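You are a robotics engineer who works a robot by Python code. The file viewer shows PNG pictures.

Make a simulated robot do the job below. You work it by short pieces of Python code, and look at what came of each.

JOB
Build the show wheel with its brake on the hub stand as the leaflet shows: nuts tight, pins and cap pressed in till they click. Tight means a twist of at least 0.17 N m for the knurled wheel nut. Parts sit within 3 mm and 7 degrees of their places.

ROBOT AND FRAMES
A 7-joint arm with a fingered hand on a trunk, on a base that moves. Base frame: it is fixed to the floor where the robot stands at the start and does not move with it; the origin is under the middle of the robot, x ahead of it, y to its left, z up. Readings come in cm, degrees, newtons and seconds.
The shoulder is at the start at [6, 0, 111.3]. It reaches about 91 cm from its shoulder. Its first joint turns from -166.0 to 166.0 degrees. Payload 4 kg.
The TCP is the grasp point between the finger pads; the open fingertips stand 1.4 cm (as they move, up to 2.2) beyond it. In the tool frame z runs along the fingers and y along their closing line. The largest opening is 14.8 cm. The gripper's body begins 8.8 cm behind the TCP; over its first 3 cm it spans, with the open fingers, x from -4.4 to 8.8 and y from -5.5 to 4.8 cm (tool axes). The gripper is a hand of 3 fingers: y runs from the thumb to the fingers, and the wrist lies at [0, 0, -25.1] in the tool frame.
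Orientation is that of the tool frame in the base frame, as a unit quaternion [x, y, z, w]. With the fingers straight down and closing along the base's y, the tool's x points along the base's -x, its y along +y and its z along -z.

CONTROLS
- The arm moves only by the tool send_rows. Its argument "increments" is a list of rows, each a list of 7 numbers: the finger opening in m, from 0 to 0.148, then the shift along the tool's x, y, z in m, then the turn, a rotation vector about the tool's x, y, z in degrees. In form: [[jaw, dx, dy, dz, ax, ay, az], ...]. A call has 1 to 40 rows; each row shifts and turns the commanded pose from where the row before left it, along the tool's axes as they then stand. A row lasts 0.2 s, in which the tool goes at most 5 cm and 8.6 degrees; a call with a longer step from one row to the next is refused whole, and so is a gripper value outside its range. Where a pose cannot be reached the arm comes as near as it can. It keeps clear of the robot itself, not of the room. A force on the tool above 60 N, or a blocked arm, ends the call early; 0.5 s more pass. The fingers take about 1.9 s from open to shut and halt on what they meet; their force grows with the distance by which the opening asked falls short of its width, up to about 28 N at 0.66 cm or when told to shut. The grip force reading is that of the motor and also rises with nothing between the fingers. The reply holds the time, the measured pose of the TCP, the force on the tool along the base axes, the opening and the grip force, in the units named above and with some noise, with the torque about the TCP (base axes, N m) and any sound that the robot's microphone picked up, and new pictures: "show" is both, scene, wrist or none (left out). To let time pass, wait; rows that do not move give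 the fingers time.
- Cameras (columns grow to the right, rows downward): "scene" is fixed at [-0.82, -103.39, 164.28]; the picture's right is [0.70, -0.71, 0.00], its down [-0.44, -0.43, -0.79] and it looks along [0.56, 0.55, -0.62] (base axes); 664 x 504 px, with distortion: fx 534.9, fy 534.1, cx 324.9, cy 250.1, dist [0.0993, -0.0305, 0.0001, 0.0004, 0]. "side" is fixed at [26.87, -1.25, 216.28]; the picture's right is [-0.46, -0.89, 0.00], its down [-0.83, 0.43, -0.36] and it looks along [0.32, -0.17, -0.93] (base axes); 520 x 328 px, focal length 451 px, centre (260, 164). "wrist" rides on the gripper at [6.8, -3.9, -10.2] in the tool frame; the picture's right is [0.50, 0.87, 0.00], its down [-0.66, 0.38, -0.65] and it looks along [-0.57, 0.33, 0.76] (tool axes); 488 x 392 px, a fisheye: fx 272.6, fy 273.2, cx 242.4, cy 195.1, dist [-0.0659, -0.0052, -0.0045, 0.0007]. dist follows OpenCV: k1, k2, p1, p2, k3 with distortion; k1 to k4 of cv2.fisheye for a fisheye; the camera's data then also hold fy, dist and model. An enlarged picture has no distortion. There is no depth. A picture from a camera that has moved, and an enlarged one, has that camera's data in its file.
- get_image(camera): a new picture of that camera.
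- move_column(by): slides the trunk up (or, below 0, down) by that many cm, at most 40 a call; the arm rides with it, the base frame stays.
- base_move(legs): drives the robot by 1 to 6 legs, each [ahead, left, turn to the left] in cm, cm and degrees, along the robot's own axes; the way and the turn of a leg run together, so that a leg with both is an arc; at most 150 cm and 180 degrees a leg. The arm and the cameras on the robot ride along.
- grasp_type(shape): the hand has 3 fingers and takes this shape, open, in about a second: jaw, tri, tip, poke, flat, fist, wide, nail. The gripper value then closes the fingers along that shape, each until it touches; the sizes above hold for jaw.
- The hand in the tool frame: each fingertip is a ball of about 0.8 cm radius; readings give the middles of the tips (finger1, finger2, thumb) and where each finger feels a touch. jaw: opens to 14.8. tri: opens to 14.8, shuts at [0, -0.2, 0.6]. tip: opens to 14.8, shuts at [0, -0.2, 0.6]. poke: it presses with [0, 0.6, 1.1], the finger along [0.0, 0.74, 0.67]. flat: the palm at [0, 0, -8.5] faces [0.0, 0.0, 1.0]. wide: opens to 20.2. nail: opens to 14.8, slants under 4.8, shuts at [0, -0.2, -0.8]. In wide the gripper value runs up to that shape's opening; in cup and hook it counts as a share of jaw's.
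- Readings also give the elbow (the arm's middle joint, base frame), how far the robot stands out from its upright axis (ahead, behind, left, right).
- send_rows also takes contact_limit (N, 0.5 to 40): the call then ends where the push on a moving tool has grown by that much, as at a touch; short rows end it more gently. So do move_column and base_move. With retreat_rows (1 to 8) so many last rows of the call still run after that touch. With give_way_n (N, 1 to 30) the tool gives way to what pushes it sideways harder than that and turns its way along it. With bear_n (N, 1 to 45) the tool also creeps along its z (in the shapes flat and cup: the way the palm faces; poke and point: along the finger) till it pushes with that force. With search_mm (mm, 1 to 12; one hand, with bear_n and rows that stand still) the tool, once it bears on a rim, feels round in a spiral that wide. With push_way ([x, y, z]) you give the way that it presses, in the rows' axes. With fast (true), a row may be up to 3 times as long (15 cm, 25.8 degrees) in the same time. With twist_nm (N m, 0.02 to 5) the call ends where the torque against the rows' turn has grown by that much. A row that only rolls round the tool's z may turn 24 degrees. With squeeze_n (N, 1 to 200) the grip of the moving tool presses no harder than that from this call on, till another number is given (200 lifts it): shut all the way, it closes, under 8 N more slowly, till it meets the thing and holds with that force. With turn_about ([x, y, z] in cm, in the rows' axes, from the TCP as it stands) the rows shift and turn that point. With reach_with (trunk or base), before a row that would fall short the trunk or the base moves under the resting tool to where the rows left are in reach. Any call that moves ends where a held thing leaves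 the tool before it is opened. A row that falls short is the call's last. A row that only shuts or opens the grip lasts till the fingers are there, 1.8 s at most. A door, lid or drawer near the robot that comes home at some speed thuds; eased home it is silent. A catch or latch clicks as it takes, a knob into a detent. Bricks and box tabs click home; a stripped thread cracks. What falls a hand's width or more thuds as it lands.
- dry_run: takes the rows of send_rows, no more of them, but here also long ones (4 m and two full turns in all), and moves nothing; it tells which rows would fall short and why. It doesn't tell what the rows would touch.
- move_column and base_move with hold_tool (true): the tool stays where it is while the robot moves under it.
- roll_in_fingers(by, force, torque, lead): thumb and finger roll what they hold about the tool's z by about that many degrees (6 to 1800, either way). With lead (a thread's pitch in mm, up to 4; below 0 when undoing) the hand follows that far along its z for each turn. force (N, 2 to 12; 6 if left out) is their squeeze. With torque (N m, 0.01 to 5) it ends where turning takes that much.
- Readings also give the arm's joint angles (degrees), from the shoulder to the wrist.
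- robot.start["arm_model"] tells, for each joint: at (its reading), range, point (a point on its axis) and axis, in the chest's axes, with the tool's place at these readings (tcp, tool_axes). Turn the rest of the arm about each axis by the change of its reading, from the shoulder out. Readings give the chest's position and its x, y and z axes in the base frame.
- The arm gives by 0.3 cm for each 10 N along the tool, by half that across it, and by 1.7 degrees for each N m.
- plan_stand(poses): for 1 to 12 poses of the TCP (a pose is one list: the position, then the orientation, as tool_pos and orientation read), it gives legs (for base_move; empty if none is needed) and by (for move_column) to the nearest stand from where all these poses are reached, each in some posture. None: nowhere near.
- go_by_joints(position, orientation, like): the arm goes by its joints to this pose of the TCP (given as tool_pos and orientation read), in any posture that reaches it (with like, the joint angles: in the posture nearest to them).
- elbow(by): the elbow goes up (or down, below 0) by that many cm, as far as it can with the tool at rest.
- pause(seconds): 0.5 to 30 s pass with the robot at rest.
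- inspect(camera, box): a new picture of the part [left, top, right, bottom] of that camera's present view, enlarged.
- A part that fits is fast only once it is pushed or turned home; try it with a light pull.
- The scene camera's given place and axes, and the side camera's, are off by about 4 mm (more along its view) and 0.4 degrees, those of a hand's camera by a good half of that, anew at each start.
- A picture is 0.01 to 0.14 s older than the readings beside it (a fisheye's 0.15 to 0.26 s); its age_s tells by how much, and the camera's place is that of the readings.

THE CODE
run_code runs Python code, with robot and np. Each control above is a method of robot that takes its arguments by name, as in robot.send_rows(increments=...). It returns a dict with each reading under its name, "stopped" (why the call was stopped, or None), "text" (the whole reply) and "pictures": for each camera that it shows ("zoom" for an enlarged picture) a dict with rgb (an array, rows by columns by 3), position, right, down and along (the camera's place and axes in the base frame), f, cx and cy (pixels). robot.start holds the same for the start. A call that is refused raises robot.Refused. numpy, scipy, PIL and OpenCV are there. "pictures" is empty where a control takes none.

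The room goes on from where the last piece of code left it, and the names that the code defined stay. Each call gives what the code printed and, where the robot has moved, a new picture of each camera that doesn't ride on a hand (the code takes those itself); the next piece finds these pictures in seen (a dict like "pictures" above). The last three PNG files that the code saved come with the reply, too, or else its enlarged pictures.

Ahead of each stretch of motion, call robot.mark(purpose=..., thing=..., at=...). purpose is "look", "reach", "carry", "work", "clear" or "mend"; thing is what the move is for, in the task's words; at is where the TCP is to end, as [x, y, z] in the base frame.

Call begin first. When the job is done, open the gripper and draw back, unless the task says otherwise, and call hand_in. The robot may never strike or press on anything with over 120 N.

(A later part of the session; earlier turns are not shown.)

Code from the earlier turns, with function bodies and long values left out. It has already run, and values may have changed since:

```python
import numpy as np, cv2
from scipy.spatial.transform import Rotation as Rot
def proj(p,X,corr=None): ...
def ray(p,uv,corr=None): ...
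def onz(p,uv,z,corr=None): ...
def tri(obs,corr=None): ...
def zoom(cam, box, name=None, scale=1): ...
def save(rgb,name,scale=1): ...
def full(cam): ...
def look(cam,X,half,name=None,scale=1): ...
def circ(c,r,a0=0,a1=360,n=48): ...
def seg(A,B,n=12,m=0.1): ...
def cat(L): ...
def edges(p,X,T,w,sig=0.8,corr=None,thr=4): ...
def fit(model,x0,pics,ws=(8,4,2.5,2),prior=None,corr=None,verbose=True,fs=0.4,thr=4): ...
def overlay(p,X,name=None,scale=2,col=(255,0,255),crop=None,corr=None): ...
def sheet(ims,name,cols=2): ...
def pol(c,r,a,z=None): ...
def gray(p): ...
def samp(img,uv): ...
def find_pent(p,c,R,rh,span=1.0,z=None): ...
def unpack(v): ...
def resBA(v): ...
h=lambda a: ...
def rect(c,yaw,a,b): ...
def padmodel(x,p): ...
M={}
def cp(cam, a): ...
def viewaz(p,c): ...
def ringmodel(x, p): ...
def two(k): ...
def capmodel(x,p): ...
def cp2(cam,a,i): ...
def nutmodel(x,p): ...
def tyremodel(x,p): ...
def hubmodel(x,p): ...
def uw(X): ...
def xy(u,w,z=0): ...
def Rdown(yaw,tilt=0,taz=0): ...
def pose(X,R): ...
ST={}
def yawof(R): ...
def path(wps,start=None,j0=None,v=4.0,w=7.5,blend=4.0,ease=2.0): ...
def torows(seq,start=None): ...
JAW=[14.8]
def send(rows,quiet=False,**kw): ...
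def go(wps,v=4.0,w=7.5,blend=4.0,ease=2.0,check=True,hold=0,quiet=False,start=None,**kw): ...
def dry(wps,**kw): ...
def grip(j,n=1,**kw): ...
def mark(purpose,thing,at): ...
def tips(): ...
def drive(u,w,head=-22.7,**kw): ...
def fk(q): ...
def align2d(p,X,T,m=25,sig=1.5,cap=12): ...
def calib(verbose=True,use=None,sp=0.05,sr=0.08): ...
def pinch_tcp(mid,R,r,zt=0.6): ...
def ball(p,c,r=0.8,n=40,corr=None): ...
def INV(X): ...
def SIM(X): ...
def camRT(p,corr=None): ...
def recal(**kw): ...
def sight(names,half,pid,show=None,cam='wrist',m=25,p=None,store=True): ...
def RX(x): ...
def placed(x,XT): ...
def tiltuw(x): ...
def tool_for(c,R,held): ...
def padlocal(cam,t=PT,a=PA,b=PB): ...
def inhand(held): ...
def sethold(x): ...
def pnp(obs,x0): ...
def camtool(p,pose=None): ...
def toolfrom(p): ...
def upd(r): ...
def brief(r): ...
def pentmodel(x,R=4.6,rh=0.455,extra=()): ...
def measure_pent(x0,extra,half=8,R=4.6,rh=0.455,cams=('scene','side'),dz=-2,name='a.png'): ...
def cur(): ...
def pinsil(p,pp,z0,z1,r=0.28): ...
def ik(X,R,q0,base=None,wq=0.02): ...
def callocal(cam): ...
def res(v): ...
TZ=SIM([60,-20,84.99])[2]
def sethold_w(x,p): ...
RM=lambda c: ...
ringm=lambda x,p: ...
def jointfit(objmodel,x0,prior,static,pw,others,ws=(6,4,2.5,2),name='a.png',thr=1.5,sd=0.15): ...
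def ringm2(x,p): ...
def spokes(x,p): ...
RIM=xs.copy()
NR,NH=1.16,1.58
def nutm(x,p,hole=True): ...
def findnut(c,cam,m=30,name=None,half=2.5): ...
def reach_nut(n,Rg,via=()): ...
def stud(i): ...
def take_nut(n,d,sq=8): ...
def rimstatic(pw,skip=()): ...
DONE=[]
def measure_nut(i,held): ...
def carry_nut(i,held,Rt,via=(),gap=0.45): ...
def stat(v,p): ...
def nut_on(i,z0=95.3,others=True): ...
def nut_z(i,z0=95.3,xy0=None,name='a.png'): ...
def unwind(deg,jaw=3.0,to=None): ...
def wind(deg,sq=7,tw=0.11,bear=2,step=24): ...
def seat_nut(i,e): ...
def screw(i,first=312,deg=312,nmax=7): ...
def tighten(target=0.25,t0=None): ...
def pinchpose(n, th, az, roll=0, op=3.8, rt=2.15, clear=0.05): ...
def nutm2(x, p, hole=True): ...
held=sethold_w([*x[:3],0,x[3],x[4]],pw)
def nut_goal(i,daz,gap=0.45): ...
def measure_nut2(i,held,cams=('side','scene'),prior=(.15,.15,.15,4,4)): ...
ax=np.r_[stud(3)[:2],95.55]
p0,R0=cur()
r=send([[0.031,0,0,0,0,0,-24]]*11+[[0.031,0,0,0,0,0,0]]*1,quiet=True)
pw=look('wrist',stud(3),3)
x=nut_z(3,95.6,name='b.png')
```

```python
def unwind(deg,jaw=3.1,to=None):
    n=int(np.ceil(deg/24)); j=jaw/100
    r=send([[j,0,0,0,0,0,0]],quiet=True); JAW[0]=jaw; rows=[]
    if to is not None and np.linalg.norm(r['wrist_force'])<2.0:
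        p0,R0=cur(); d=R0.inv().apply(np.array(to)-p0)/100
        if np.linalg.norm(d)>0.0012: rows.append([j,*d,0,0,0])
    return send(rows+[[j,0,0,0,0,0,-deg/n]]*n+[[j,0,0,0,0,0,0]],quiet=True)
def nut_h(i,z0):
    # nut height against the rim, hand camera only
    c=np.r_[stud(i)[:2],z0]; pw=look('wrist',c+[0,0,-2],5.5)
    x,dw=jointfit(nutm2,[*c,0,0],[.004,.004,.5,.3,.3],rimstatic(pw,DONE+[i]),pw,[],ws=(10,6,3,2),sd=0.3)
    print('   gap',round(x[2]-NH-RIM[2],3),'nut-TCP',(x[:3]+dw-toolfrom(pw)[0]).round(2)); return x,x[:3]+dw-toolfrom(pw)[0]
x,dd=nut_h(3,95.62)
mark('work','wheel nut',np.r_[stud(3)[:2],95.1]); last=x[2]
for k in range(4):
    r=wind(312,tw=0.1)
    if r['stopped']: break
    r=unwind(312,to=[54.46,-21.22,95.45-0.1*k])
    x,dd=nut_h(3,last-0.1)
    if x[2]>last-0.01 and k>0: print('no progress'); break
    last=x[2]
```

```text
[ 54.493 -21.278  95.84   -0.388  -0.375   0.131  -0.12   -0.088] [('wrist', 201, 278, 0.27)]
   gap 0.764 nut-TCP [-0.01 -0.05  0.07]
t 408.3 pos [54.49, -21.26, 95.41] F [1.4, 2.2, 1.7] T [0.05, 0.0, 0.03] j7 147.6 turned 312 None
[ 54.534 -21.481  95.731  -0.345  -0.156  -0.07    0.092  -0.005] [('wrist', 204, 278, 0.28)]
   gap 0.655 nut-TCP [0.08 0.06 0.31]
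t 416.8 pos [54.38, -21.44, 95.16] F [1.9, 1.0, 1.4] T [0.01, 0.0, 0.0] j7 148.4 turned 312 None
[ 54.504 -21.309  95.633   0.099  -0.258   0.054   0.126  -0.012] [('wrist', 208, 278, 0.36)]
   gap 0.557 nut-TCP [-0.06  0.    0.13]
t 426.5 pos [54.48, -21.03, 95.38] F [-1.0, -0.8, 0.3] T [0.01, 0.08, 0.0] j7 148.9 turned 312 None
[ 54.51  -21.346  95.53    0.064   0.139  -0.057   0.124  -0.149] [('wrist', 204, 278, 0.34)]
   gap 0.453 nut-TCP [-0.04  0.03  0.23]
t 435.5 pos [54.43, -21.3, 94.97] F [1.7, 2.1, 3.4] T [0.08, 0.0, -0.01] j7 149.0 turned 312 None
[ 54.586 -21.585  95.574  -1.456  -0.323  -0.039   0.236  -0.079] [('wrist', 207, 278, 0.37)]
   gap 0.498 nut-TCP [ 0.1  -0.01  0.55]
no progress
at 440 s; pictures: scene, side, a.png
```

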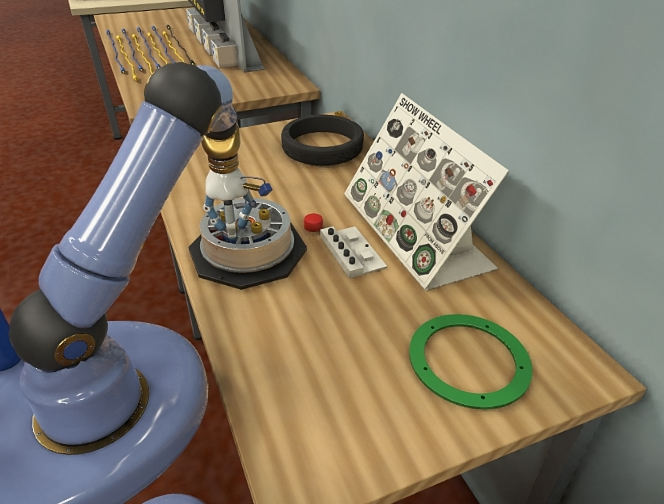

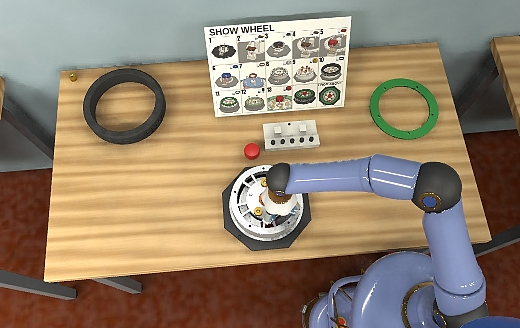

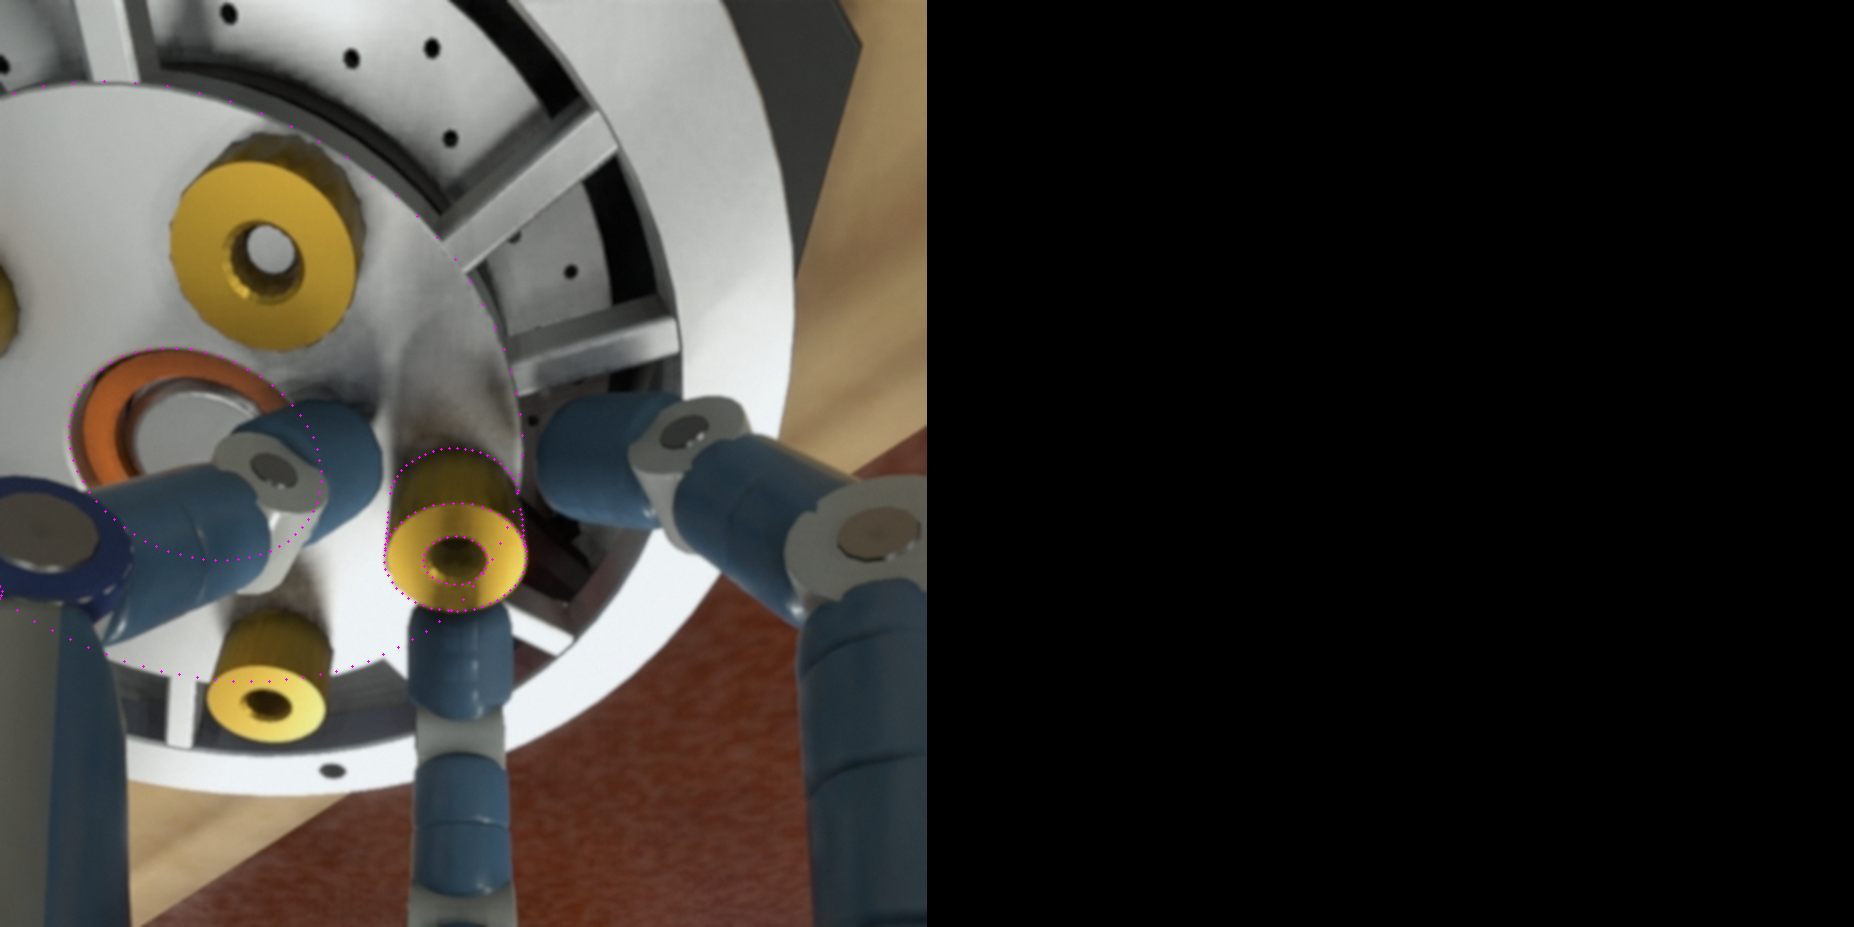

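```python
def nut_h(i,z0,refs=None):
    pw=look('wrist',np.r_[stud(i)[:2],z0-2],5.5); st=rimstatic(pw,DONE+[i])
    refs=DONE if refs is None else refs
    def m(v,p):
        L=[nutm2([*stud(i)[:2],v[0]],p),st]+[nutm2([*stud(j)[:2],95.085],p) for j in refs]
        X=np.concatenate([l[0] for l in L]); T=np.concatenate([l[1] for l in L])
        c=np.r_[stud(i)[:2],0]; Rz=Rot.from_euler('z',v[4],degrees=True)
        return Rz.apply(X-c)+c+v[1:4],Rz.apply(T)
    v=fit(m,[z0,0,0,0,0],[pw],ws=(10,6,3,2),prior=[.5,.3,.3,.3,2],thr=1.5)
    overlay(pw,m(v,pw)[0],'a.png',1.9)
    dd=np.r_[stud(i)[:2],v[0]]+v[1:4]-toolfrom(pw)[0]
    print('   gap',round(v[0]-95.085,3),'nut-TCP',dd.round(2)); return v[0],dd
z,dd=nut_h(3,95.2); print(ST['tool_pos'],ST['wrist_force'])
```

```text
[95.189 -0.013  0.023  0.051  2.22 ] [('wrist', 429, 614, 0.48)]
   gap 0.104 nut-TCP [0.   0.18 0.29]
[54.31, -21.29, 94.87] [-0.8, -0.4, -0.1]
at 440 s; pictures: a.png
```

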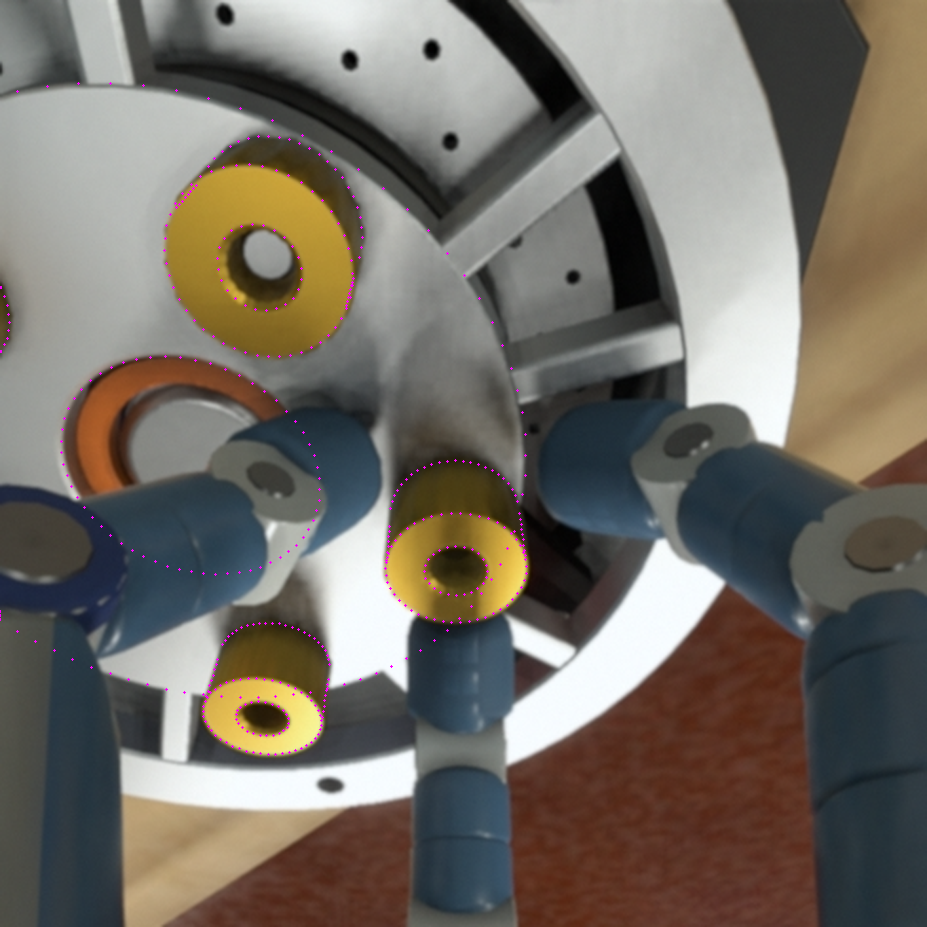

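```python
p0,R0=cur()
r=go([(p0+[0.03,0.13,0.3],R0*Rot.from_euler('z',-24,degrees=True),3.1)],v=0.4,w=8.2,quiet=True)
def laststroke(fast):
    r=send([[0]*7]*2,squeeze_n=14,quiet=True); JAW[0]=0; print(r['fingertips'],r['wrist_force'],r['wrist_torque'])
    y0=yawof(cur()[1]); n=int(fast//24)
    r=send([[0,0,0,0,0,0,24]]*n+[[0,0,0,0,0,0,16]]+[[0,0,0,0,0,0,8]]*15,bear_n=1.2,twist_nm=0.1,squeeze_n=14,quiet=True)
    print('turned',round((y0-yawof(cur()[1]))%360),r['tool_pos'],'F',r['wrist_force'],'T',r['wrist_torque'],r['fingertips'],'j7',r['joint angles'][6],r['stopped']); return r
r=laststroke(216)
```

```text
[[1.46, 0.74, 0.59], [-1.42, 0.87, 0.52], [0.07, -1.64, 0.51]] [-0.8, 0.5, -0.1] [0.02, 0.01, 0.04]
turned 319 [54.63, -21.17, 94.87] F [2.6, -2.1, 1.6] T [-0.02, -0.01, 0.17] [[1.25, 0.42, 0.47], [-1.21, 1.1, 0.57], [-0.04, -1.37, 0.43]] j7 135.1 stopped in row 23: the torque grew by the amount asked; the commanded pose is now the measured one
at 447 s; pictures: scene, side
```

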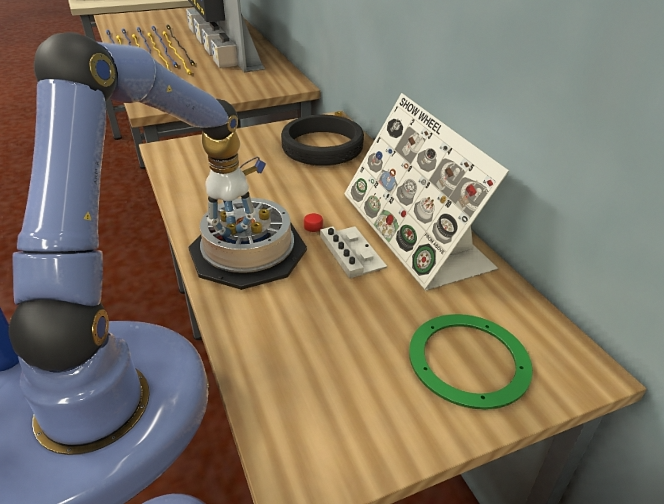

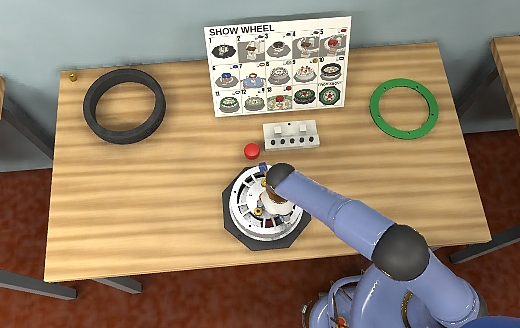

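```python
y0=yawof(cur()[1])
r=send([[0]*7]+[[0,0,0,0,0,0,2.5]]*6,twist_nm=0.085,squeeze_n=22); print(y0-yawof(cur()[1]))
nD=SIM(M['nutD'][:3]); nD[2]=86.72
c1,_=findnut(nD,'scene',name='b.png'); c2,_=findnut(nD,'side',name='a.png'); print(nD,c1,c2,uw(c1),uw(c2))
```

```text
stopped: stopped in row 3: the torque grew by the amount asked; the commanded pose is now the measured one; t: 448.8; tool_pos: [54.65, -21.34, 94.85]; wrist_force: [1.5, 0.0, 0.9]; wrist_torque: [-0.03, 0.03, 0.28]; gripper_width: 1.79; finger_force: 22.6; fingertips: [[1.25, 0.53, 0.42], [-1.2, 0.95, 0.5], [0.03, -1.34, 0.47]]; touch: [[0.88, 0.51, 0.68], [-1.11, 0.85, 0.64], [-0.04, -0.99, 0.43]]; joint angles: [-66.2, 34.3, -22.9, 97.3, 16.2, 51.6, 137.5]; joints allow a turn about the tool's z of: [70.0, -360.0]; stopped in row 3: the torque grew by the amount asked; the commanded pose is now the measured one; TCP: [54.72, -21.3, 94.89]; yaw: -212.98; z_axis: [0.0028, -0.0017, -1.0]
2.472165877132454
[128.677  16.19 ] [('scene', 49, 70, 0.14)]
[128.605  16.154] [('side', 70, 70, 0.38)]
[128.619  16.137  86.72 ] [128.677  16.19   86.72 ] [128.605  16.154  86.72 ] [112.462  64.593] [112.409  64.532]
at 449 s; pictures: scene, side, b.png, a.png
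```

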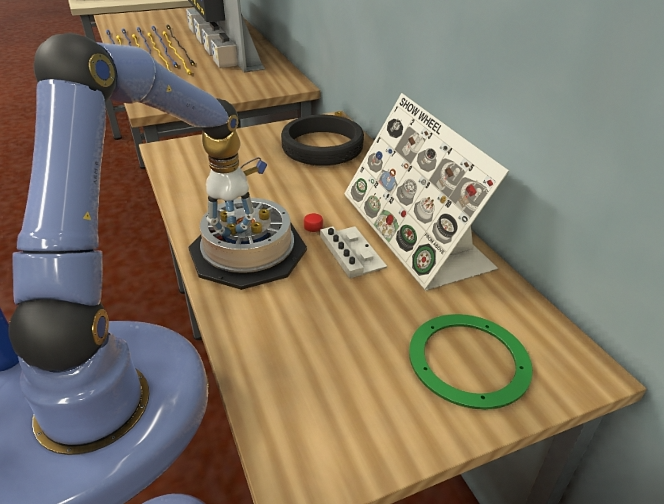

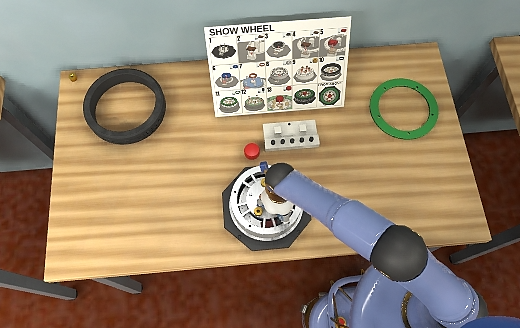

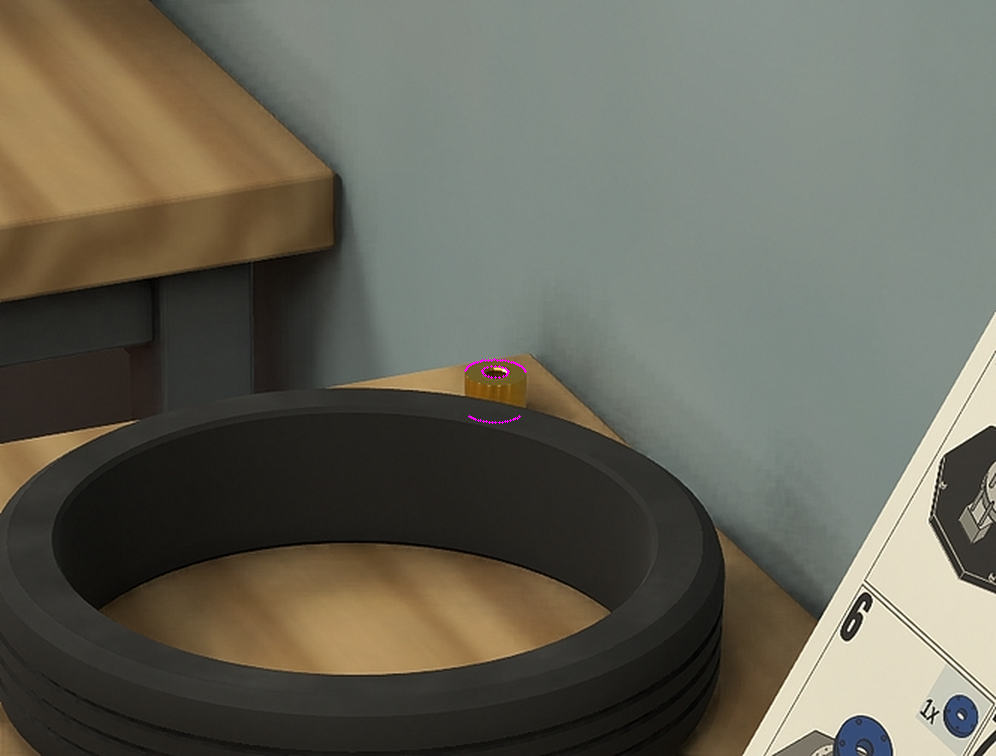

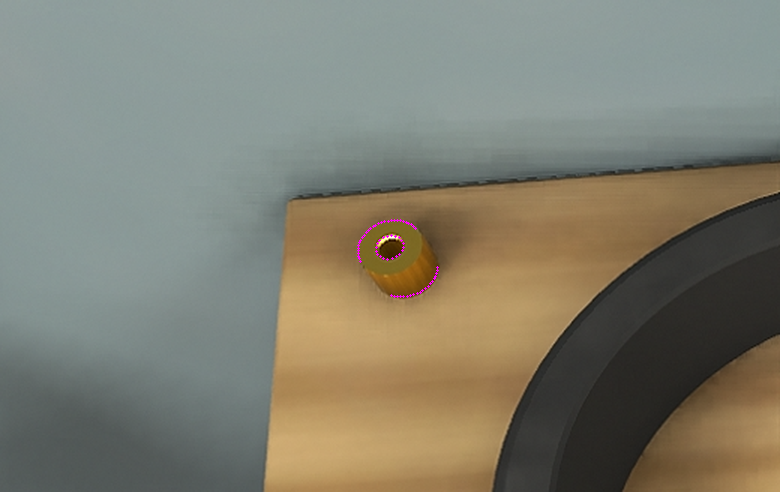

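```python
DONE.append(3)
nD=c2*0.7+c1*0.3
ps=look('side',nD,2.5)
for px in [(290,199),(600,172),(600,166),(265,480)]:
    print(uw(onz(ps,np.array(px)/1.5,TZ)).round(2))
print('tyre',uw(SIM(M['tyre'][:3])),M['tyre'])
for bw in (54,58,62):
  for th in (53,55,58):
    for da in (-3,-8):
        P,R=pinchpose(nD,th,-22.7+da,op=3.6)
        print(bw,th,da,ik(P,R,np.array([0,75,0,30,-20,20,-140.]),base=(20.8,bw,-22.7))[:2])
```

```text
[115.9   69.05]
[116.05  57.54]
[116.32  57.55]
[103.95  69.12]
tyre [98.979 46.372] [108.995   4.727  90.357  10.405  10.292  12.64 ]
54 53 -3 (array([  -9.9,   91.6,   -0. ,   12.7,  -24.7,   24.7, -149.6]), 0.9)
54 53 -8 (array([ -11.8,   91.7,   -5.1,   12.6,  -27.8,   27. , -138.7]), 1.32)
54 55 -3 (array([ -10.3,   92.2,   -2.3,   12.7,  -25.1,   22.8, -147. ]), 0.5)
54 55 -8 (array([ -12.3,   92.3,   -7.6,   12.6,  -28.5,   25.4, -135.6]), 0.94)
54 58 -3 (array([ -11.4,   90.9,   -8. ,   17.2,  -26.9,   17.7, -139.5]), 0.0)
54 58 -8 (array([ -13. ,   93.2,  -12. ,   12.6,  -29.9,   23. , -130.1]), 0.43)
58 53 -3 (array([  -6.3,   91.6,    2.7,   12.7,  -22.2,   24.1, -156.2]), 0.38)
58 53 -8 (array([  -8.3,   91.6,   -3.2,   12.7,  -25.4,   26. , -144.4]), 0.72)
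58 55 -3 (array([  -6.6,   90.2,    0.3,   16.7,  -24. ,   20.1, -152. ]), 0.01)
58 55 -8 (array([  -8.7,   92.2,   -5.5,   12.7,  -26.2,   24.2, -141.5]), 0.33)
58 58 -3 (array([  -9. ,   85.6,   -9.2,   28.5,  -26.1,   10.5, -140.5]), 0.0)
58 58 -8 (array([ -11. ,   88.9,  -14.2,   22. ,  -27.6,   16.8, -131.3]), 0.0)
62 53 -3 (array([  -2.4,   91.4,    6.2,   13.1,  -20.3,   23.4, -163.1]), 0.07)
62 53 -8 (array([  -4.6,   91.5,   -0.5,   12.7,  -23.4,   25.1, -150.5]), 0.32)
62 55 -3 (array([  -2.5,   86.2,    3.1,   24.8,  -25.3,   15.2, -154.7]), 0.0)
62 55 -8 (array([  -5.4,   89.3,   -4.1,   18.5,  -25.2,   20.2, -145.1]), 0.0)
62 58 -3 (array([  -4.7,   83.6,   -5.1,   32.4,  -26.5,    7.3, -145.5]), 0.0)
62 58 -8 (array([  -8.4,   85.6,  -14.4,   29. ,  -25.5,   11.4, -134.6]), 0.0)
at 449 s; pictures: 889_zoom.png
```

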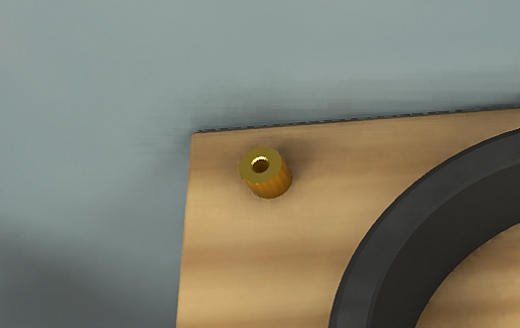

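```python
mark('clear','wheel nut',cur()[0]+[0,0,5])
r=grip(3.3,1,quiet=True); p0,R0=cur()
r=go([(p0+[0,0,4.5],None,3.3),(xy(63,-30,105),Rdown(-85),3.5)],v=3.5,w=8.2,quiet=True); print(r['joint angles'],r['stopped'])
mark('reach','wheel nut',pinchpose(nD,57,-29.7,op=3.5)[0])
r=drive(20.3,62); print(r['text'])
```

```text
[-25.7, 5.8, -18.7, 117.3, 2.2, 57.5, -21.1] None
t: 460.9; tool_pos: [82.39, 37.04, 104.96]; wrist_force: [0.7, -0.4, 0.4]; wrist_torque: [-0.03, -0.02, 0.01]; gripper_width: 3.48; finger_force: 0.0; fingertips: [[2.1, 1.21, 0.52], [-2.22, 1.37, 0.55], [0.02, -2.67, 0.66]]; joint angles: [-25.8, 5.8, -18.7, 117.2, 2.1, 57.5, -20.9]; TCP: [82.39, 37.1, 104.96]; yaw: -85.35; z_axis: [-0.0043, -0.0012, -1.0]
base u,w [19.83 60.38] chest [41.94, 48.16, 111.18]
t: 460.9
tool_pos: [82.39, 37.04, 104.96]
orientation: [0.678, 0.735, -0.002, -0.001]
wrist_force: [0.7, -0.4, 0.4]
wrist_torque: [-0.03, -0.02, 0.01]
gripper_width: 3.48
finger_force: 0.0
shape: tip
fingertips: [[2.1, 1.21, 0.52], [-2.22, 1.37, 0.55], [0.02, -2.67, 0.66]]
joint angles: [-25.8, 5.8, -18.7, 117.2, 2.1, 57.5, -20.9]
elbow: [54.38, 45.03, 144.74]
trunk travel left (down, up): [-54.9, 4.1]
robot x, y, heading: [41.59, 48.05, -22.3]
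stands out: [47.6, 32.5, 31.6, 30.5]
chest position: [41.94, 48.16, 111.18]
chest axes: [[0.9252, -0.3795, 0.0], [0.3795, 0.9252, -0.0005], [0.0002, 0.0005, 1.0]]
at 461 s; pictures: scene, side
```

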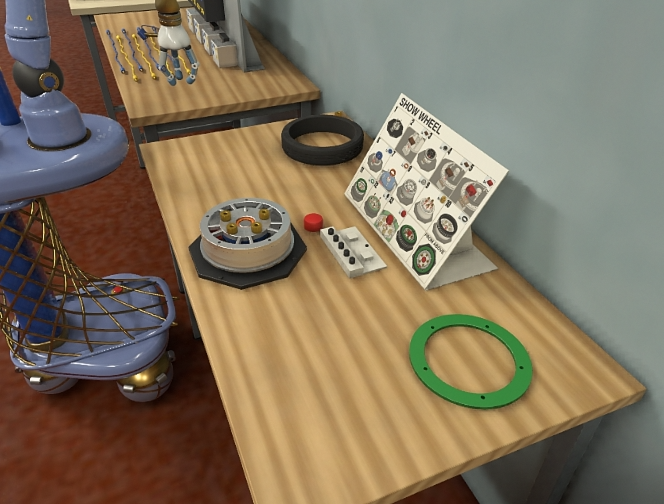

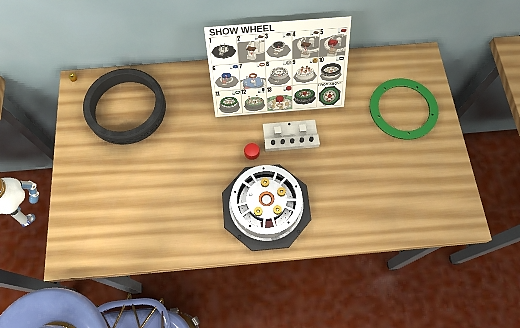

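```python
for th in (56,58,60,62):
    for da in (-4,-7):
        P,R=pinchpose(nD,th,-22.7+da,op=3.5); z=R.apply([0,0,1])
        wps=[(P+[0,0,9]-12*np.r_[z[:2],0],R,3.5),(P+[0,0,6]-2*np.r_[z[:2],0],R),(P+[0,0,0.1],R)]
        print(th,da,ik(P,R,np.array([0,75,0,30,-20,20,-140.]))[:2]); d=dry(wps,v=3.5,w=8.2)
```

```text
56 -4 (array([  -4. ,   92.2,    1.6,   12.8,  -22.9,   20.4, -155.1]), 0.19)
25 every row is in reach
fingertips at the last pose, as now bent (base frame): [[127.5, 14.2, 86.2], [129.4, 18.1, 86.1], [130.4, 15.2, 89.3]]
56 -7 (array([  -5.5,   92.3,   -3. ,   12.7,  -24.9,   21.7, -146.9]), 0.37)
25 would fall short: row 25 (row 25: the arm is stretched; short by 0.7 cm and 0.0 degrees; the last pose is in reach with the trunk moved by -5.0 cm; with reach_with the robot looks for a place from which the rows are in reach)
fingertips at the last pose, as now bent (base frame): [[127.4, 14.3, 86.2], [129.5, 18.1, 86.1], [130.3, 15.1, 89.3]]
58 -4 (array([  -4.9,   88.7,   -3.3,   21.3,  -25.9,   14. , -147.1]), 0.0)
25 every row is in reach
fingertips at the last pose, as now bent (base frame): [[127.5, 14.3, 86.1], [129.4, 18.1, 86.0], [130.3, 15.2, 89.4]]
58 -7 (array([  -6. ,   92.4,   -5.9,   13.8,  -26. ,   19.2, -143. ]), 0.02)
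25 every row is in reach
fingertips at the last pose, as now bent (base frame): [[127.4, 14.3, 86.1], [129.5, 18.1, 86.0], [130.2, 15.2, 89.4]]
60 -4 (array([  -7. ,   86.7,  -11. ,   27.4,  -25.6,    8.3, -139.7]), 0.0)
26 every row is in reach
fingertips at the last pose, as now bent (base frame): [[127.5, 14.3, 86.2], [129.4, 18.1, 86.1], [130.2, 15.3, 89.5]]
60 -7 (array([  -8.5,   88.4,  -15.5,   24.2,  -26.2,   11.7, -133.1]), 0.0)
25 every row is in reach
fingertips at the last pose, as now bent (base frame): [[127.4, 14.3, 86.1], [129.5, 18.1, 86.0], [130.1, 15.2, 89.4]]
62 -4 (array([  -9.7,   86.2,  -20. ,   31.2,  -21.2,    3.6, -135.4]), 0.0)
26 every row is in reach
fingertips at the last pose, as now bent (base frame): [[127.6, 14.3, 86.1], [129.5, 18.2, 86.1], [130.1, 15.4, 89.5]]
62 -7 (array([ -11.5,   87.8,  -25.2,   28.7,  -22. ,    6.9, -127.7]), 0.0)
25 every row is in reach
fingertips at the last pose, as now bent (base frame): [[127.5, 14.3, 86.1], [129.5, 18.1, 86.0], [130.0, 15.3, 89.5]]
at 461 s; pictures: scene, side
```

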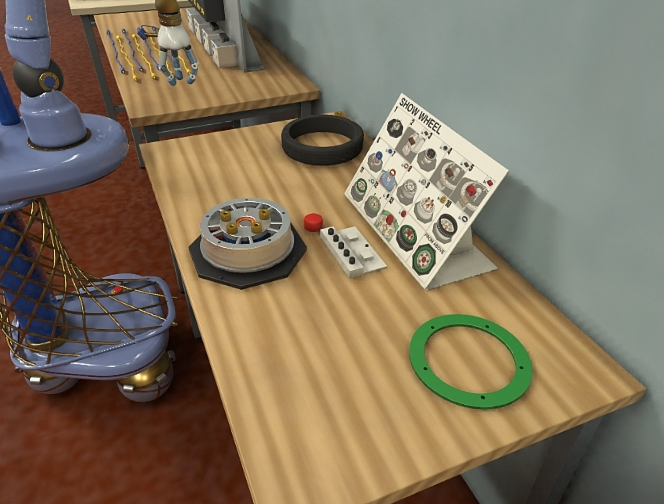

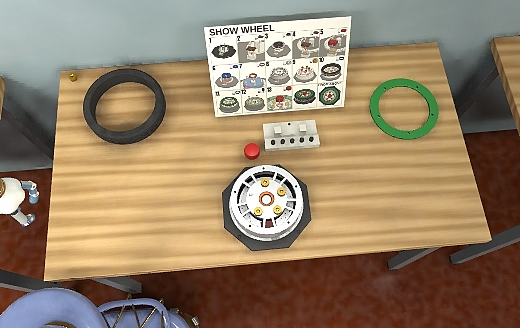

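```python
PD,RD=pinchpose(nD,59,-27.7,op=3.6); zD=RD.apply([0,0,1]); hD=np.r_[zD[:2],0]/np.linalg.norm(zD[:2])
pre=PD+[0,0,3.2]-1.0*hD
r=go([(PD+[0,0,10]-12*hD,RD,3.6),(PD+[0,0,6.5]-2*hD,RD),(pre,RD)],v=3.2,w=8.2,blend=3,hold=3)
x,pw=findnut(nD,'wrist',name='a.png',half=6); print('nut seen - model',(x-nD).round(2),'tool',(toolfrom(pw)[0]-pre).round(2))
pc=look('scene',nD-6*hD+[0,0,4],5,'b.png',1.4); ps=look('side',nD-6*hD+[0,0,3],6,'c.png',1.7)
```

```text
t: 466.6; tool_pos: [127.78, 16.43, 90.55]; wrist_force: [0.4, 0.3, 0.7]; mean force: [0.11, -0.07, -0.21]; wrist_torque: [-0.01, -0.04, -0.02]; gripper_width: 3.57; finger_force: 0.1; fingertips: [[2.18, 1.26, 0.67], [-2.22, 1.37, 0.55], [0.02, -2.67, 0.66]]; joint angles: [-22.0, 89.8, -67.4, 38.1, -85.3, -19.1, -26.4]; joints allow a turn about the tool's z of: [200.0, -150.0]; TCP: [127.86, 16.5, 90.63]; yaw: 62.62; z_axis: [0.76, -0.3977, -0.514]
[128.578  16.423] [('wrist', 58, 70, 0.33)]
nut seen - model [-0.05  0.26  0.  ] tool [ 0.16 -0.04  0.09]
at 467 s; pictures: scene, side, a.png, b.png, c.png
```

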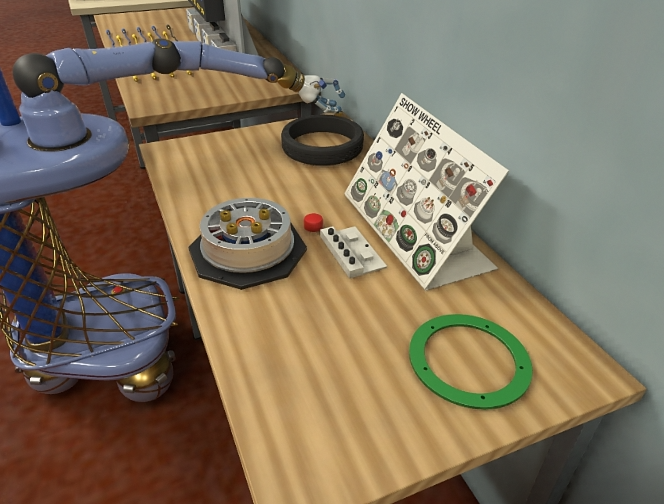

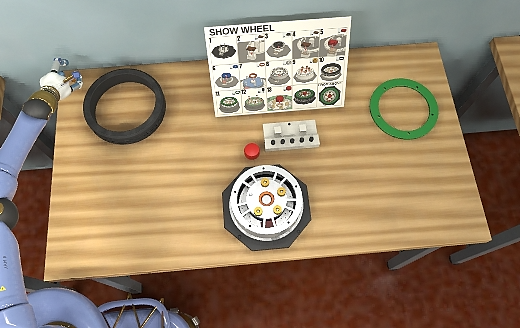

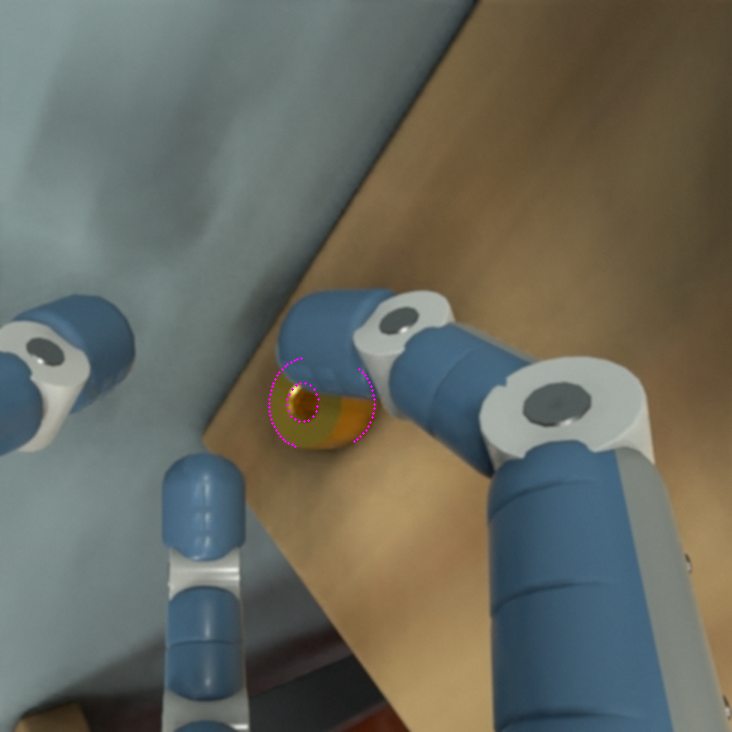

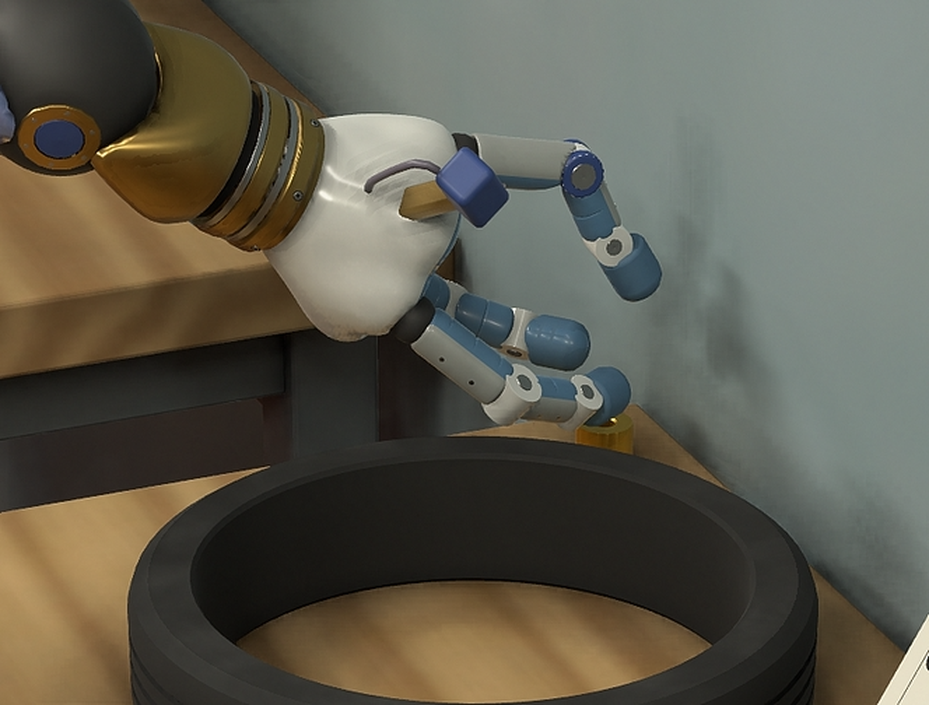

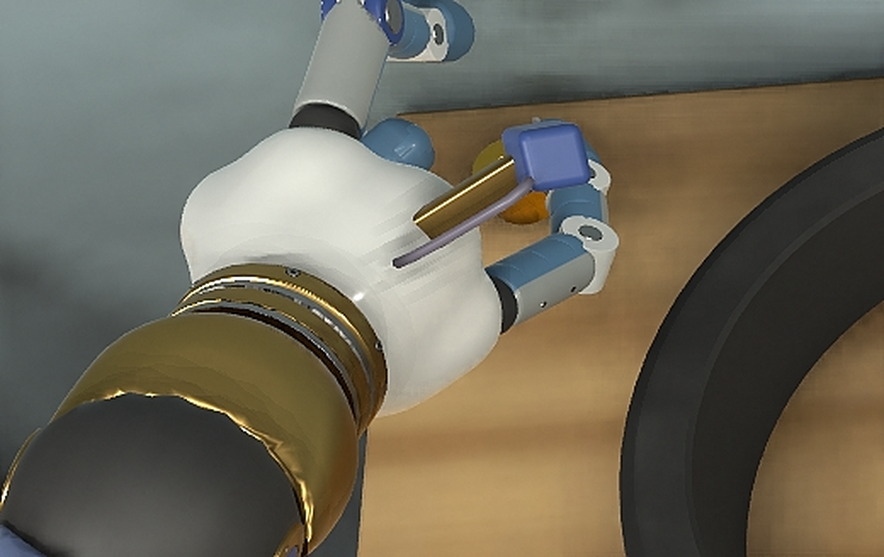

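```python
nD2=nD+[-0.04,0.17,0]
PD,RD=pinchpose(nD2,59,-27.7,op=3.9)
r=go([(PD+[0,0,1.7]-0.1*hD,RD,3.9),(PD+[0,0,0.03]-0.1*hD,RD,3.9)],v=0.6,blend=0.6,contact_limit=4,hold=2)
print(PD,np.round(tips(),2))
x,pw=findnut(nD2,'wrist',name='a.png',half=4); tp=toolfrom(pw)[0]; 
mid=tips()[:2].mean(0)+tp-cur()[0]; lat=np.array([-hD[1],hD[0],0])
print('nut seen - model',(x-nD2).round(2),'nut - finger line: fwd',round((x-mid)@hD,2),'left',round((x-mid)@lat,2))
ps=look('side',nD-3*hD+[0,0,1],4,'c.png',1.7)
```

```text
t: 468.9; tool_pos: [128.44, 16.35, 87.39]; wrist_force: [0.2, 0.1, -0.5]; mean force: [0.05, 0.01, 0.06]; wrist_torque: [0.01, -0.01, 0.03]; gripper_width: 3.89; finger_force: 0.1; fingertips: [[2.43, 1.42, 0.65], [-2.33, 1.33, 0.58], [-0.02, -2.72, 0.63]]; joint angles: [-18.2, 95.5, -72.1, 28.3, -91.7, -18.2, -13.3]; joints allow a turn about the tool's z of: [180.0, -160.0]; TCP: [128.41, 16.37, 87.44]; yaw: 62.69; z_axis: [0.7597, -0.398, -0.5143]
[128.621  16.317  87.48 ] [[127.13  14.29  85.9 ]
 [129.32  18.52  86.  ]
 [130.14  15.49  89.45]]
[128.38   16.267] [('wrist', 64, 70, 0.3)]
nut seen - model [-0.21 -0.07  0.  ] nut - finger line: fwd 0.23 left -0.05
at 469 s; pictures: scene, side, a.png, c.png
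```

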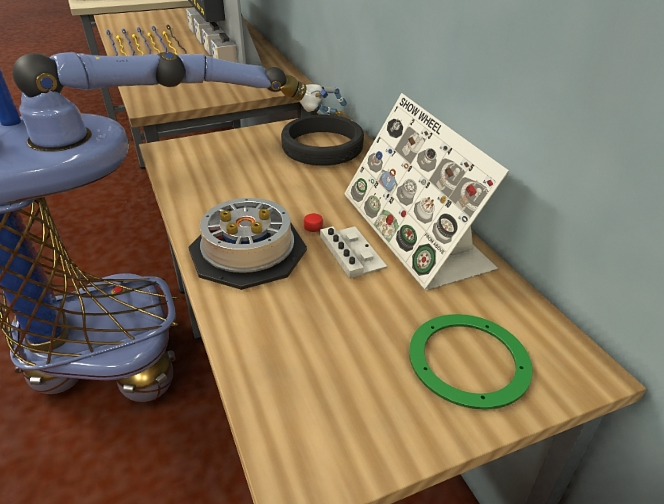

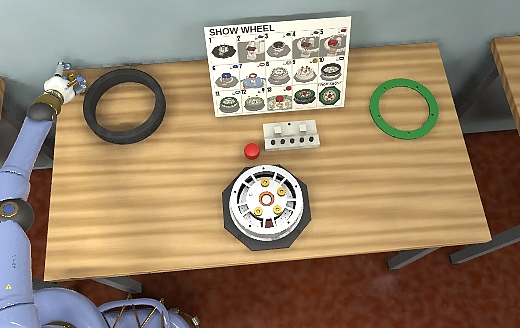

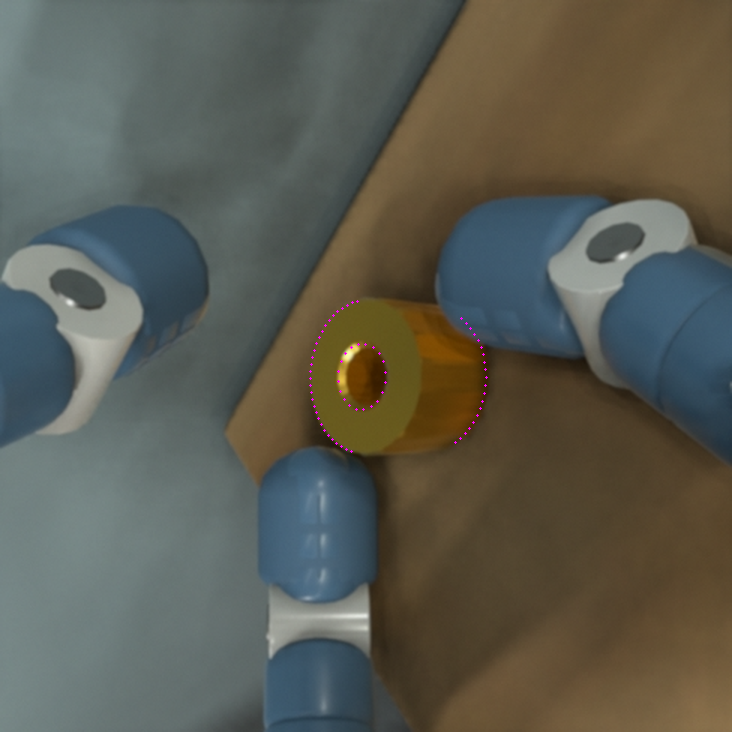

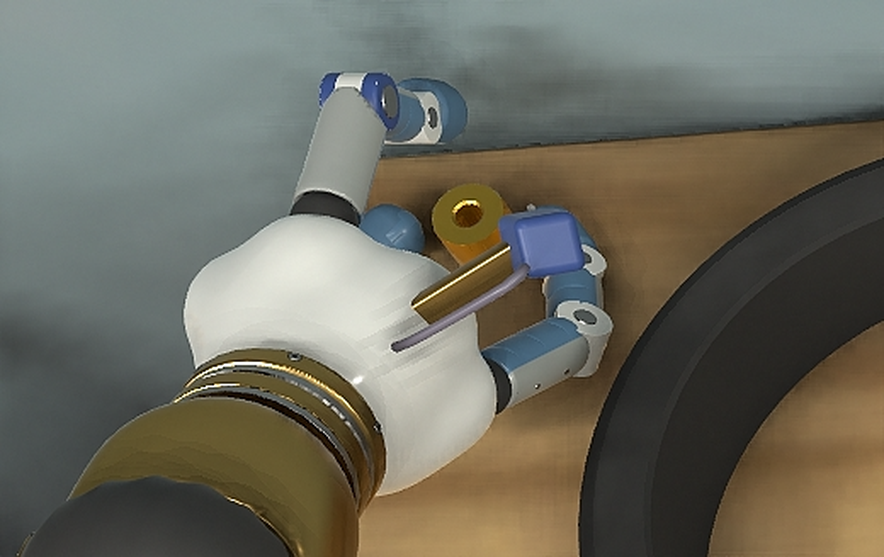

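```python
r=grip(1.9,2,squeeze_n=8)
p0,R0=cur(); pw=look('wrist',p0,2.5)
x=fit(nutm2,[*(toolfrom(pw)[0]+R0.apply([-0.05,0.15,-0.02])),0,0],[pw],ws=(14,8,4,2.5),prior=[.4,.4,.4,10,10],thr=2)
overlay(pw,nutm2(x,pw)[0],'a.png',1.5)
held=sethold_w([*x[:3],0,x[3],x[4]],pw); print(held[0])
```

```text
t: 470.4; tool_pos: [128.44, 16.36, 87.42]; wrist_force: [-0.8, -0.2, 0.4]; mean force: [-0.07, 0.16, -0.34]; wrist_torque: [0.03, 0.01, -0.04]; gripper_width: 1.98; finger_force: 0.0; fingertips: [[0.8, 0.42, 0.28], [-1.0, 0.61, 0.21], [0.0, -1.27, 0.29]]; joint angles: [-18.2, 95.4, -72.1, 28.3, -91.7, -18.2, -13.3]; joints allow a turn about the tool's z of: [180.0, -160.0]; TCP: [128.42, 16.38, 87.47]; yaw: 62.69; z_axis: [0.7598, -0.3979, -0.5142]
[129.189  16.806  86.309  -0.219  -8.446] [('wrist', 37, 112, 0.94)]
[-0.735  0.769  1.062]
at 471 s; pictures: scene, side, a.png
```

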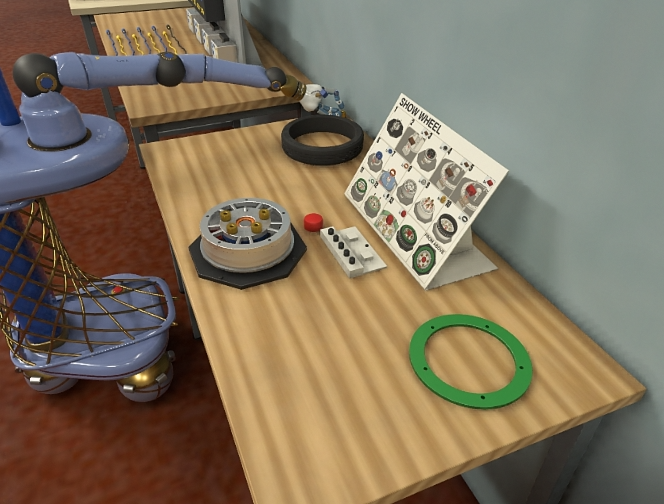

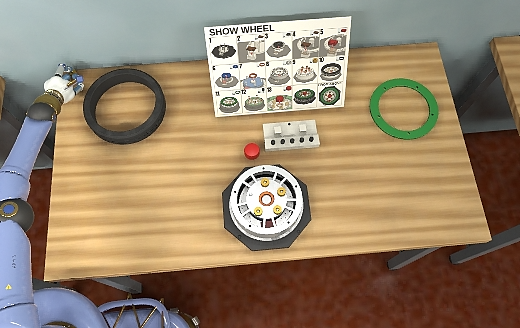

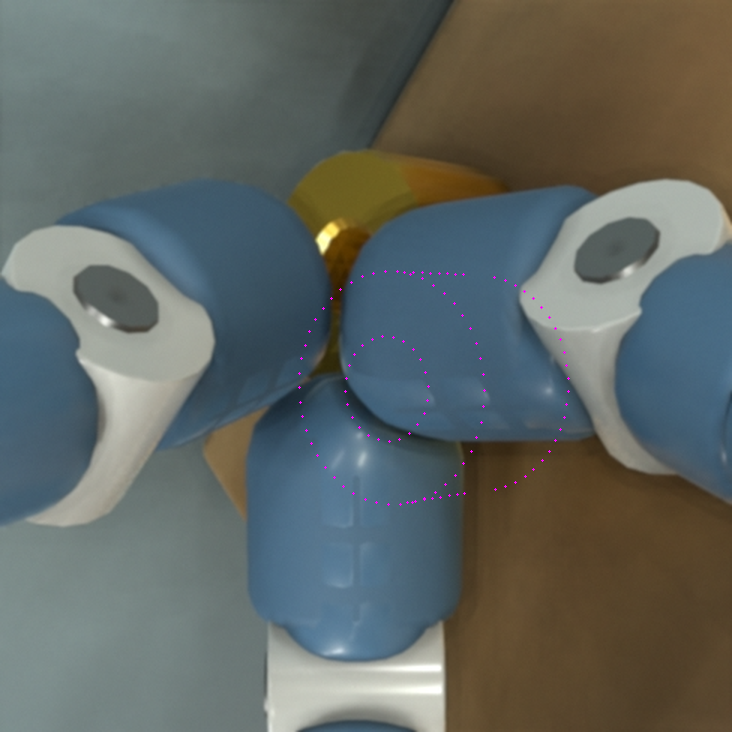

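```python
ps=look('side',nD+hD*1.5,2,'b.png',1.7); pc=look('scene',nD+hD*1.5,2,'c.png',1.3)
pw=look('wrist',nD+hD*1.5,3)
g=nD+hD*1.6
x=fit(lambda v,p:nutm2([v[0],v[1],86.72],p),g[:2],[pw,ps],ws=(20,12,6,3),thr=2)
sheet([overlay(pw,nutm2([*x,86.72],pw)[0],scale=1.9),overlay(ps,nutm2([*x,86.72],ps)[0],scale=1.9)],'a.png',2); print(uw([*x,0]))
```

```text
[129.949  15.761] [('wrist', 52, 112, 0.92), ('side', 92, 112, 1.92)]
[113.801  64.688]
at 471 s; pictures: b.png, c.png, a.png
```

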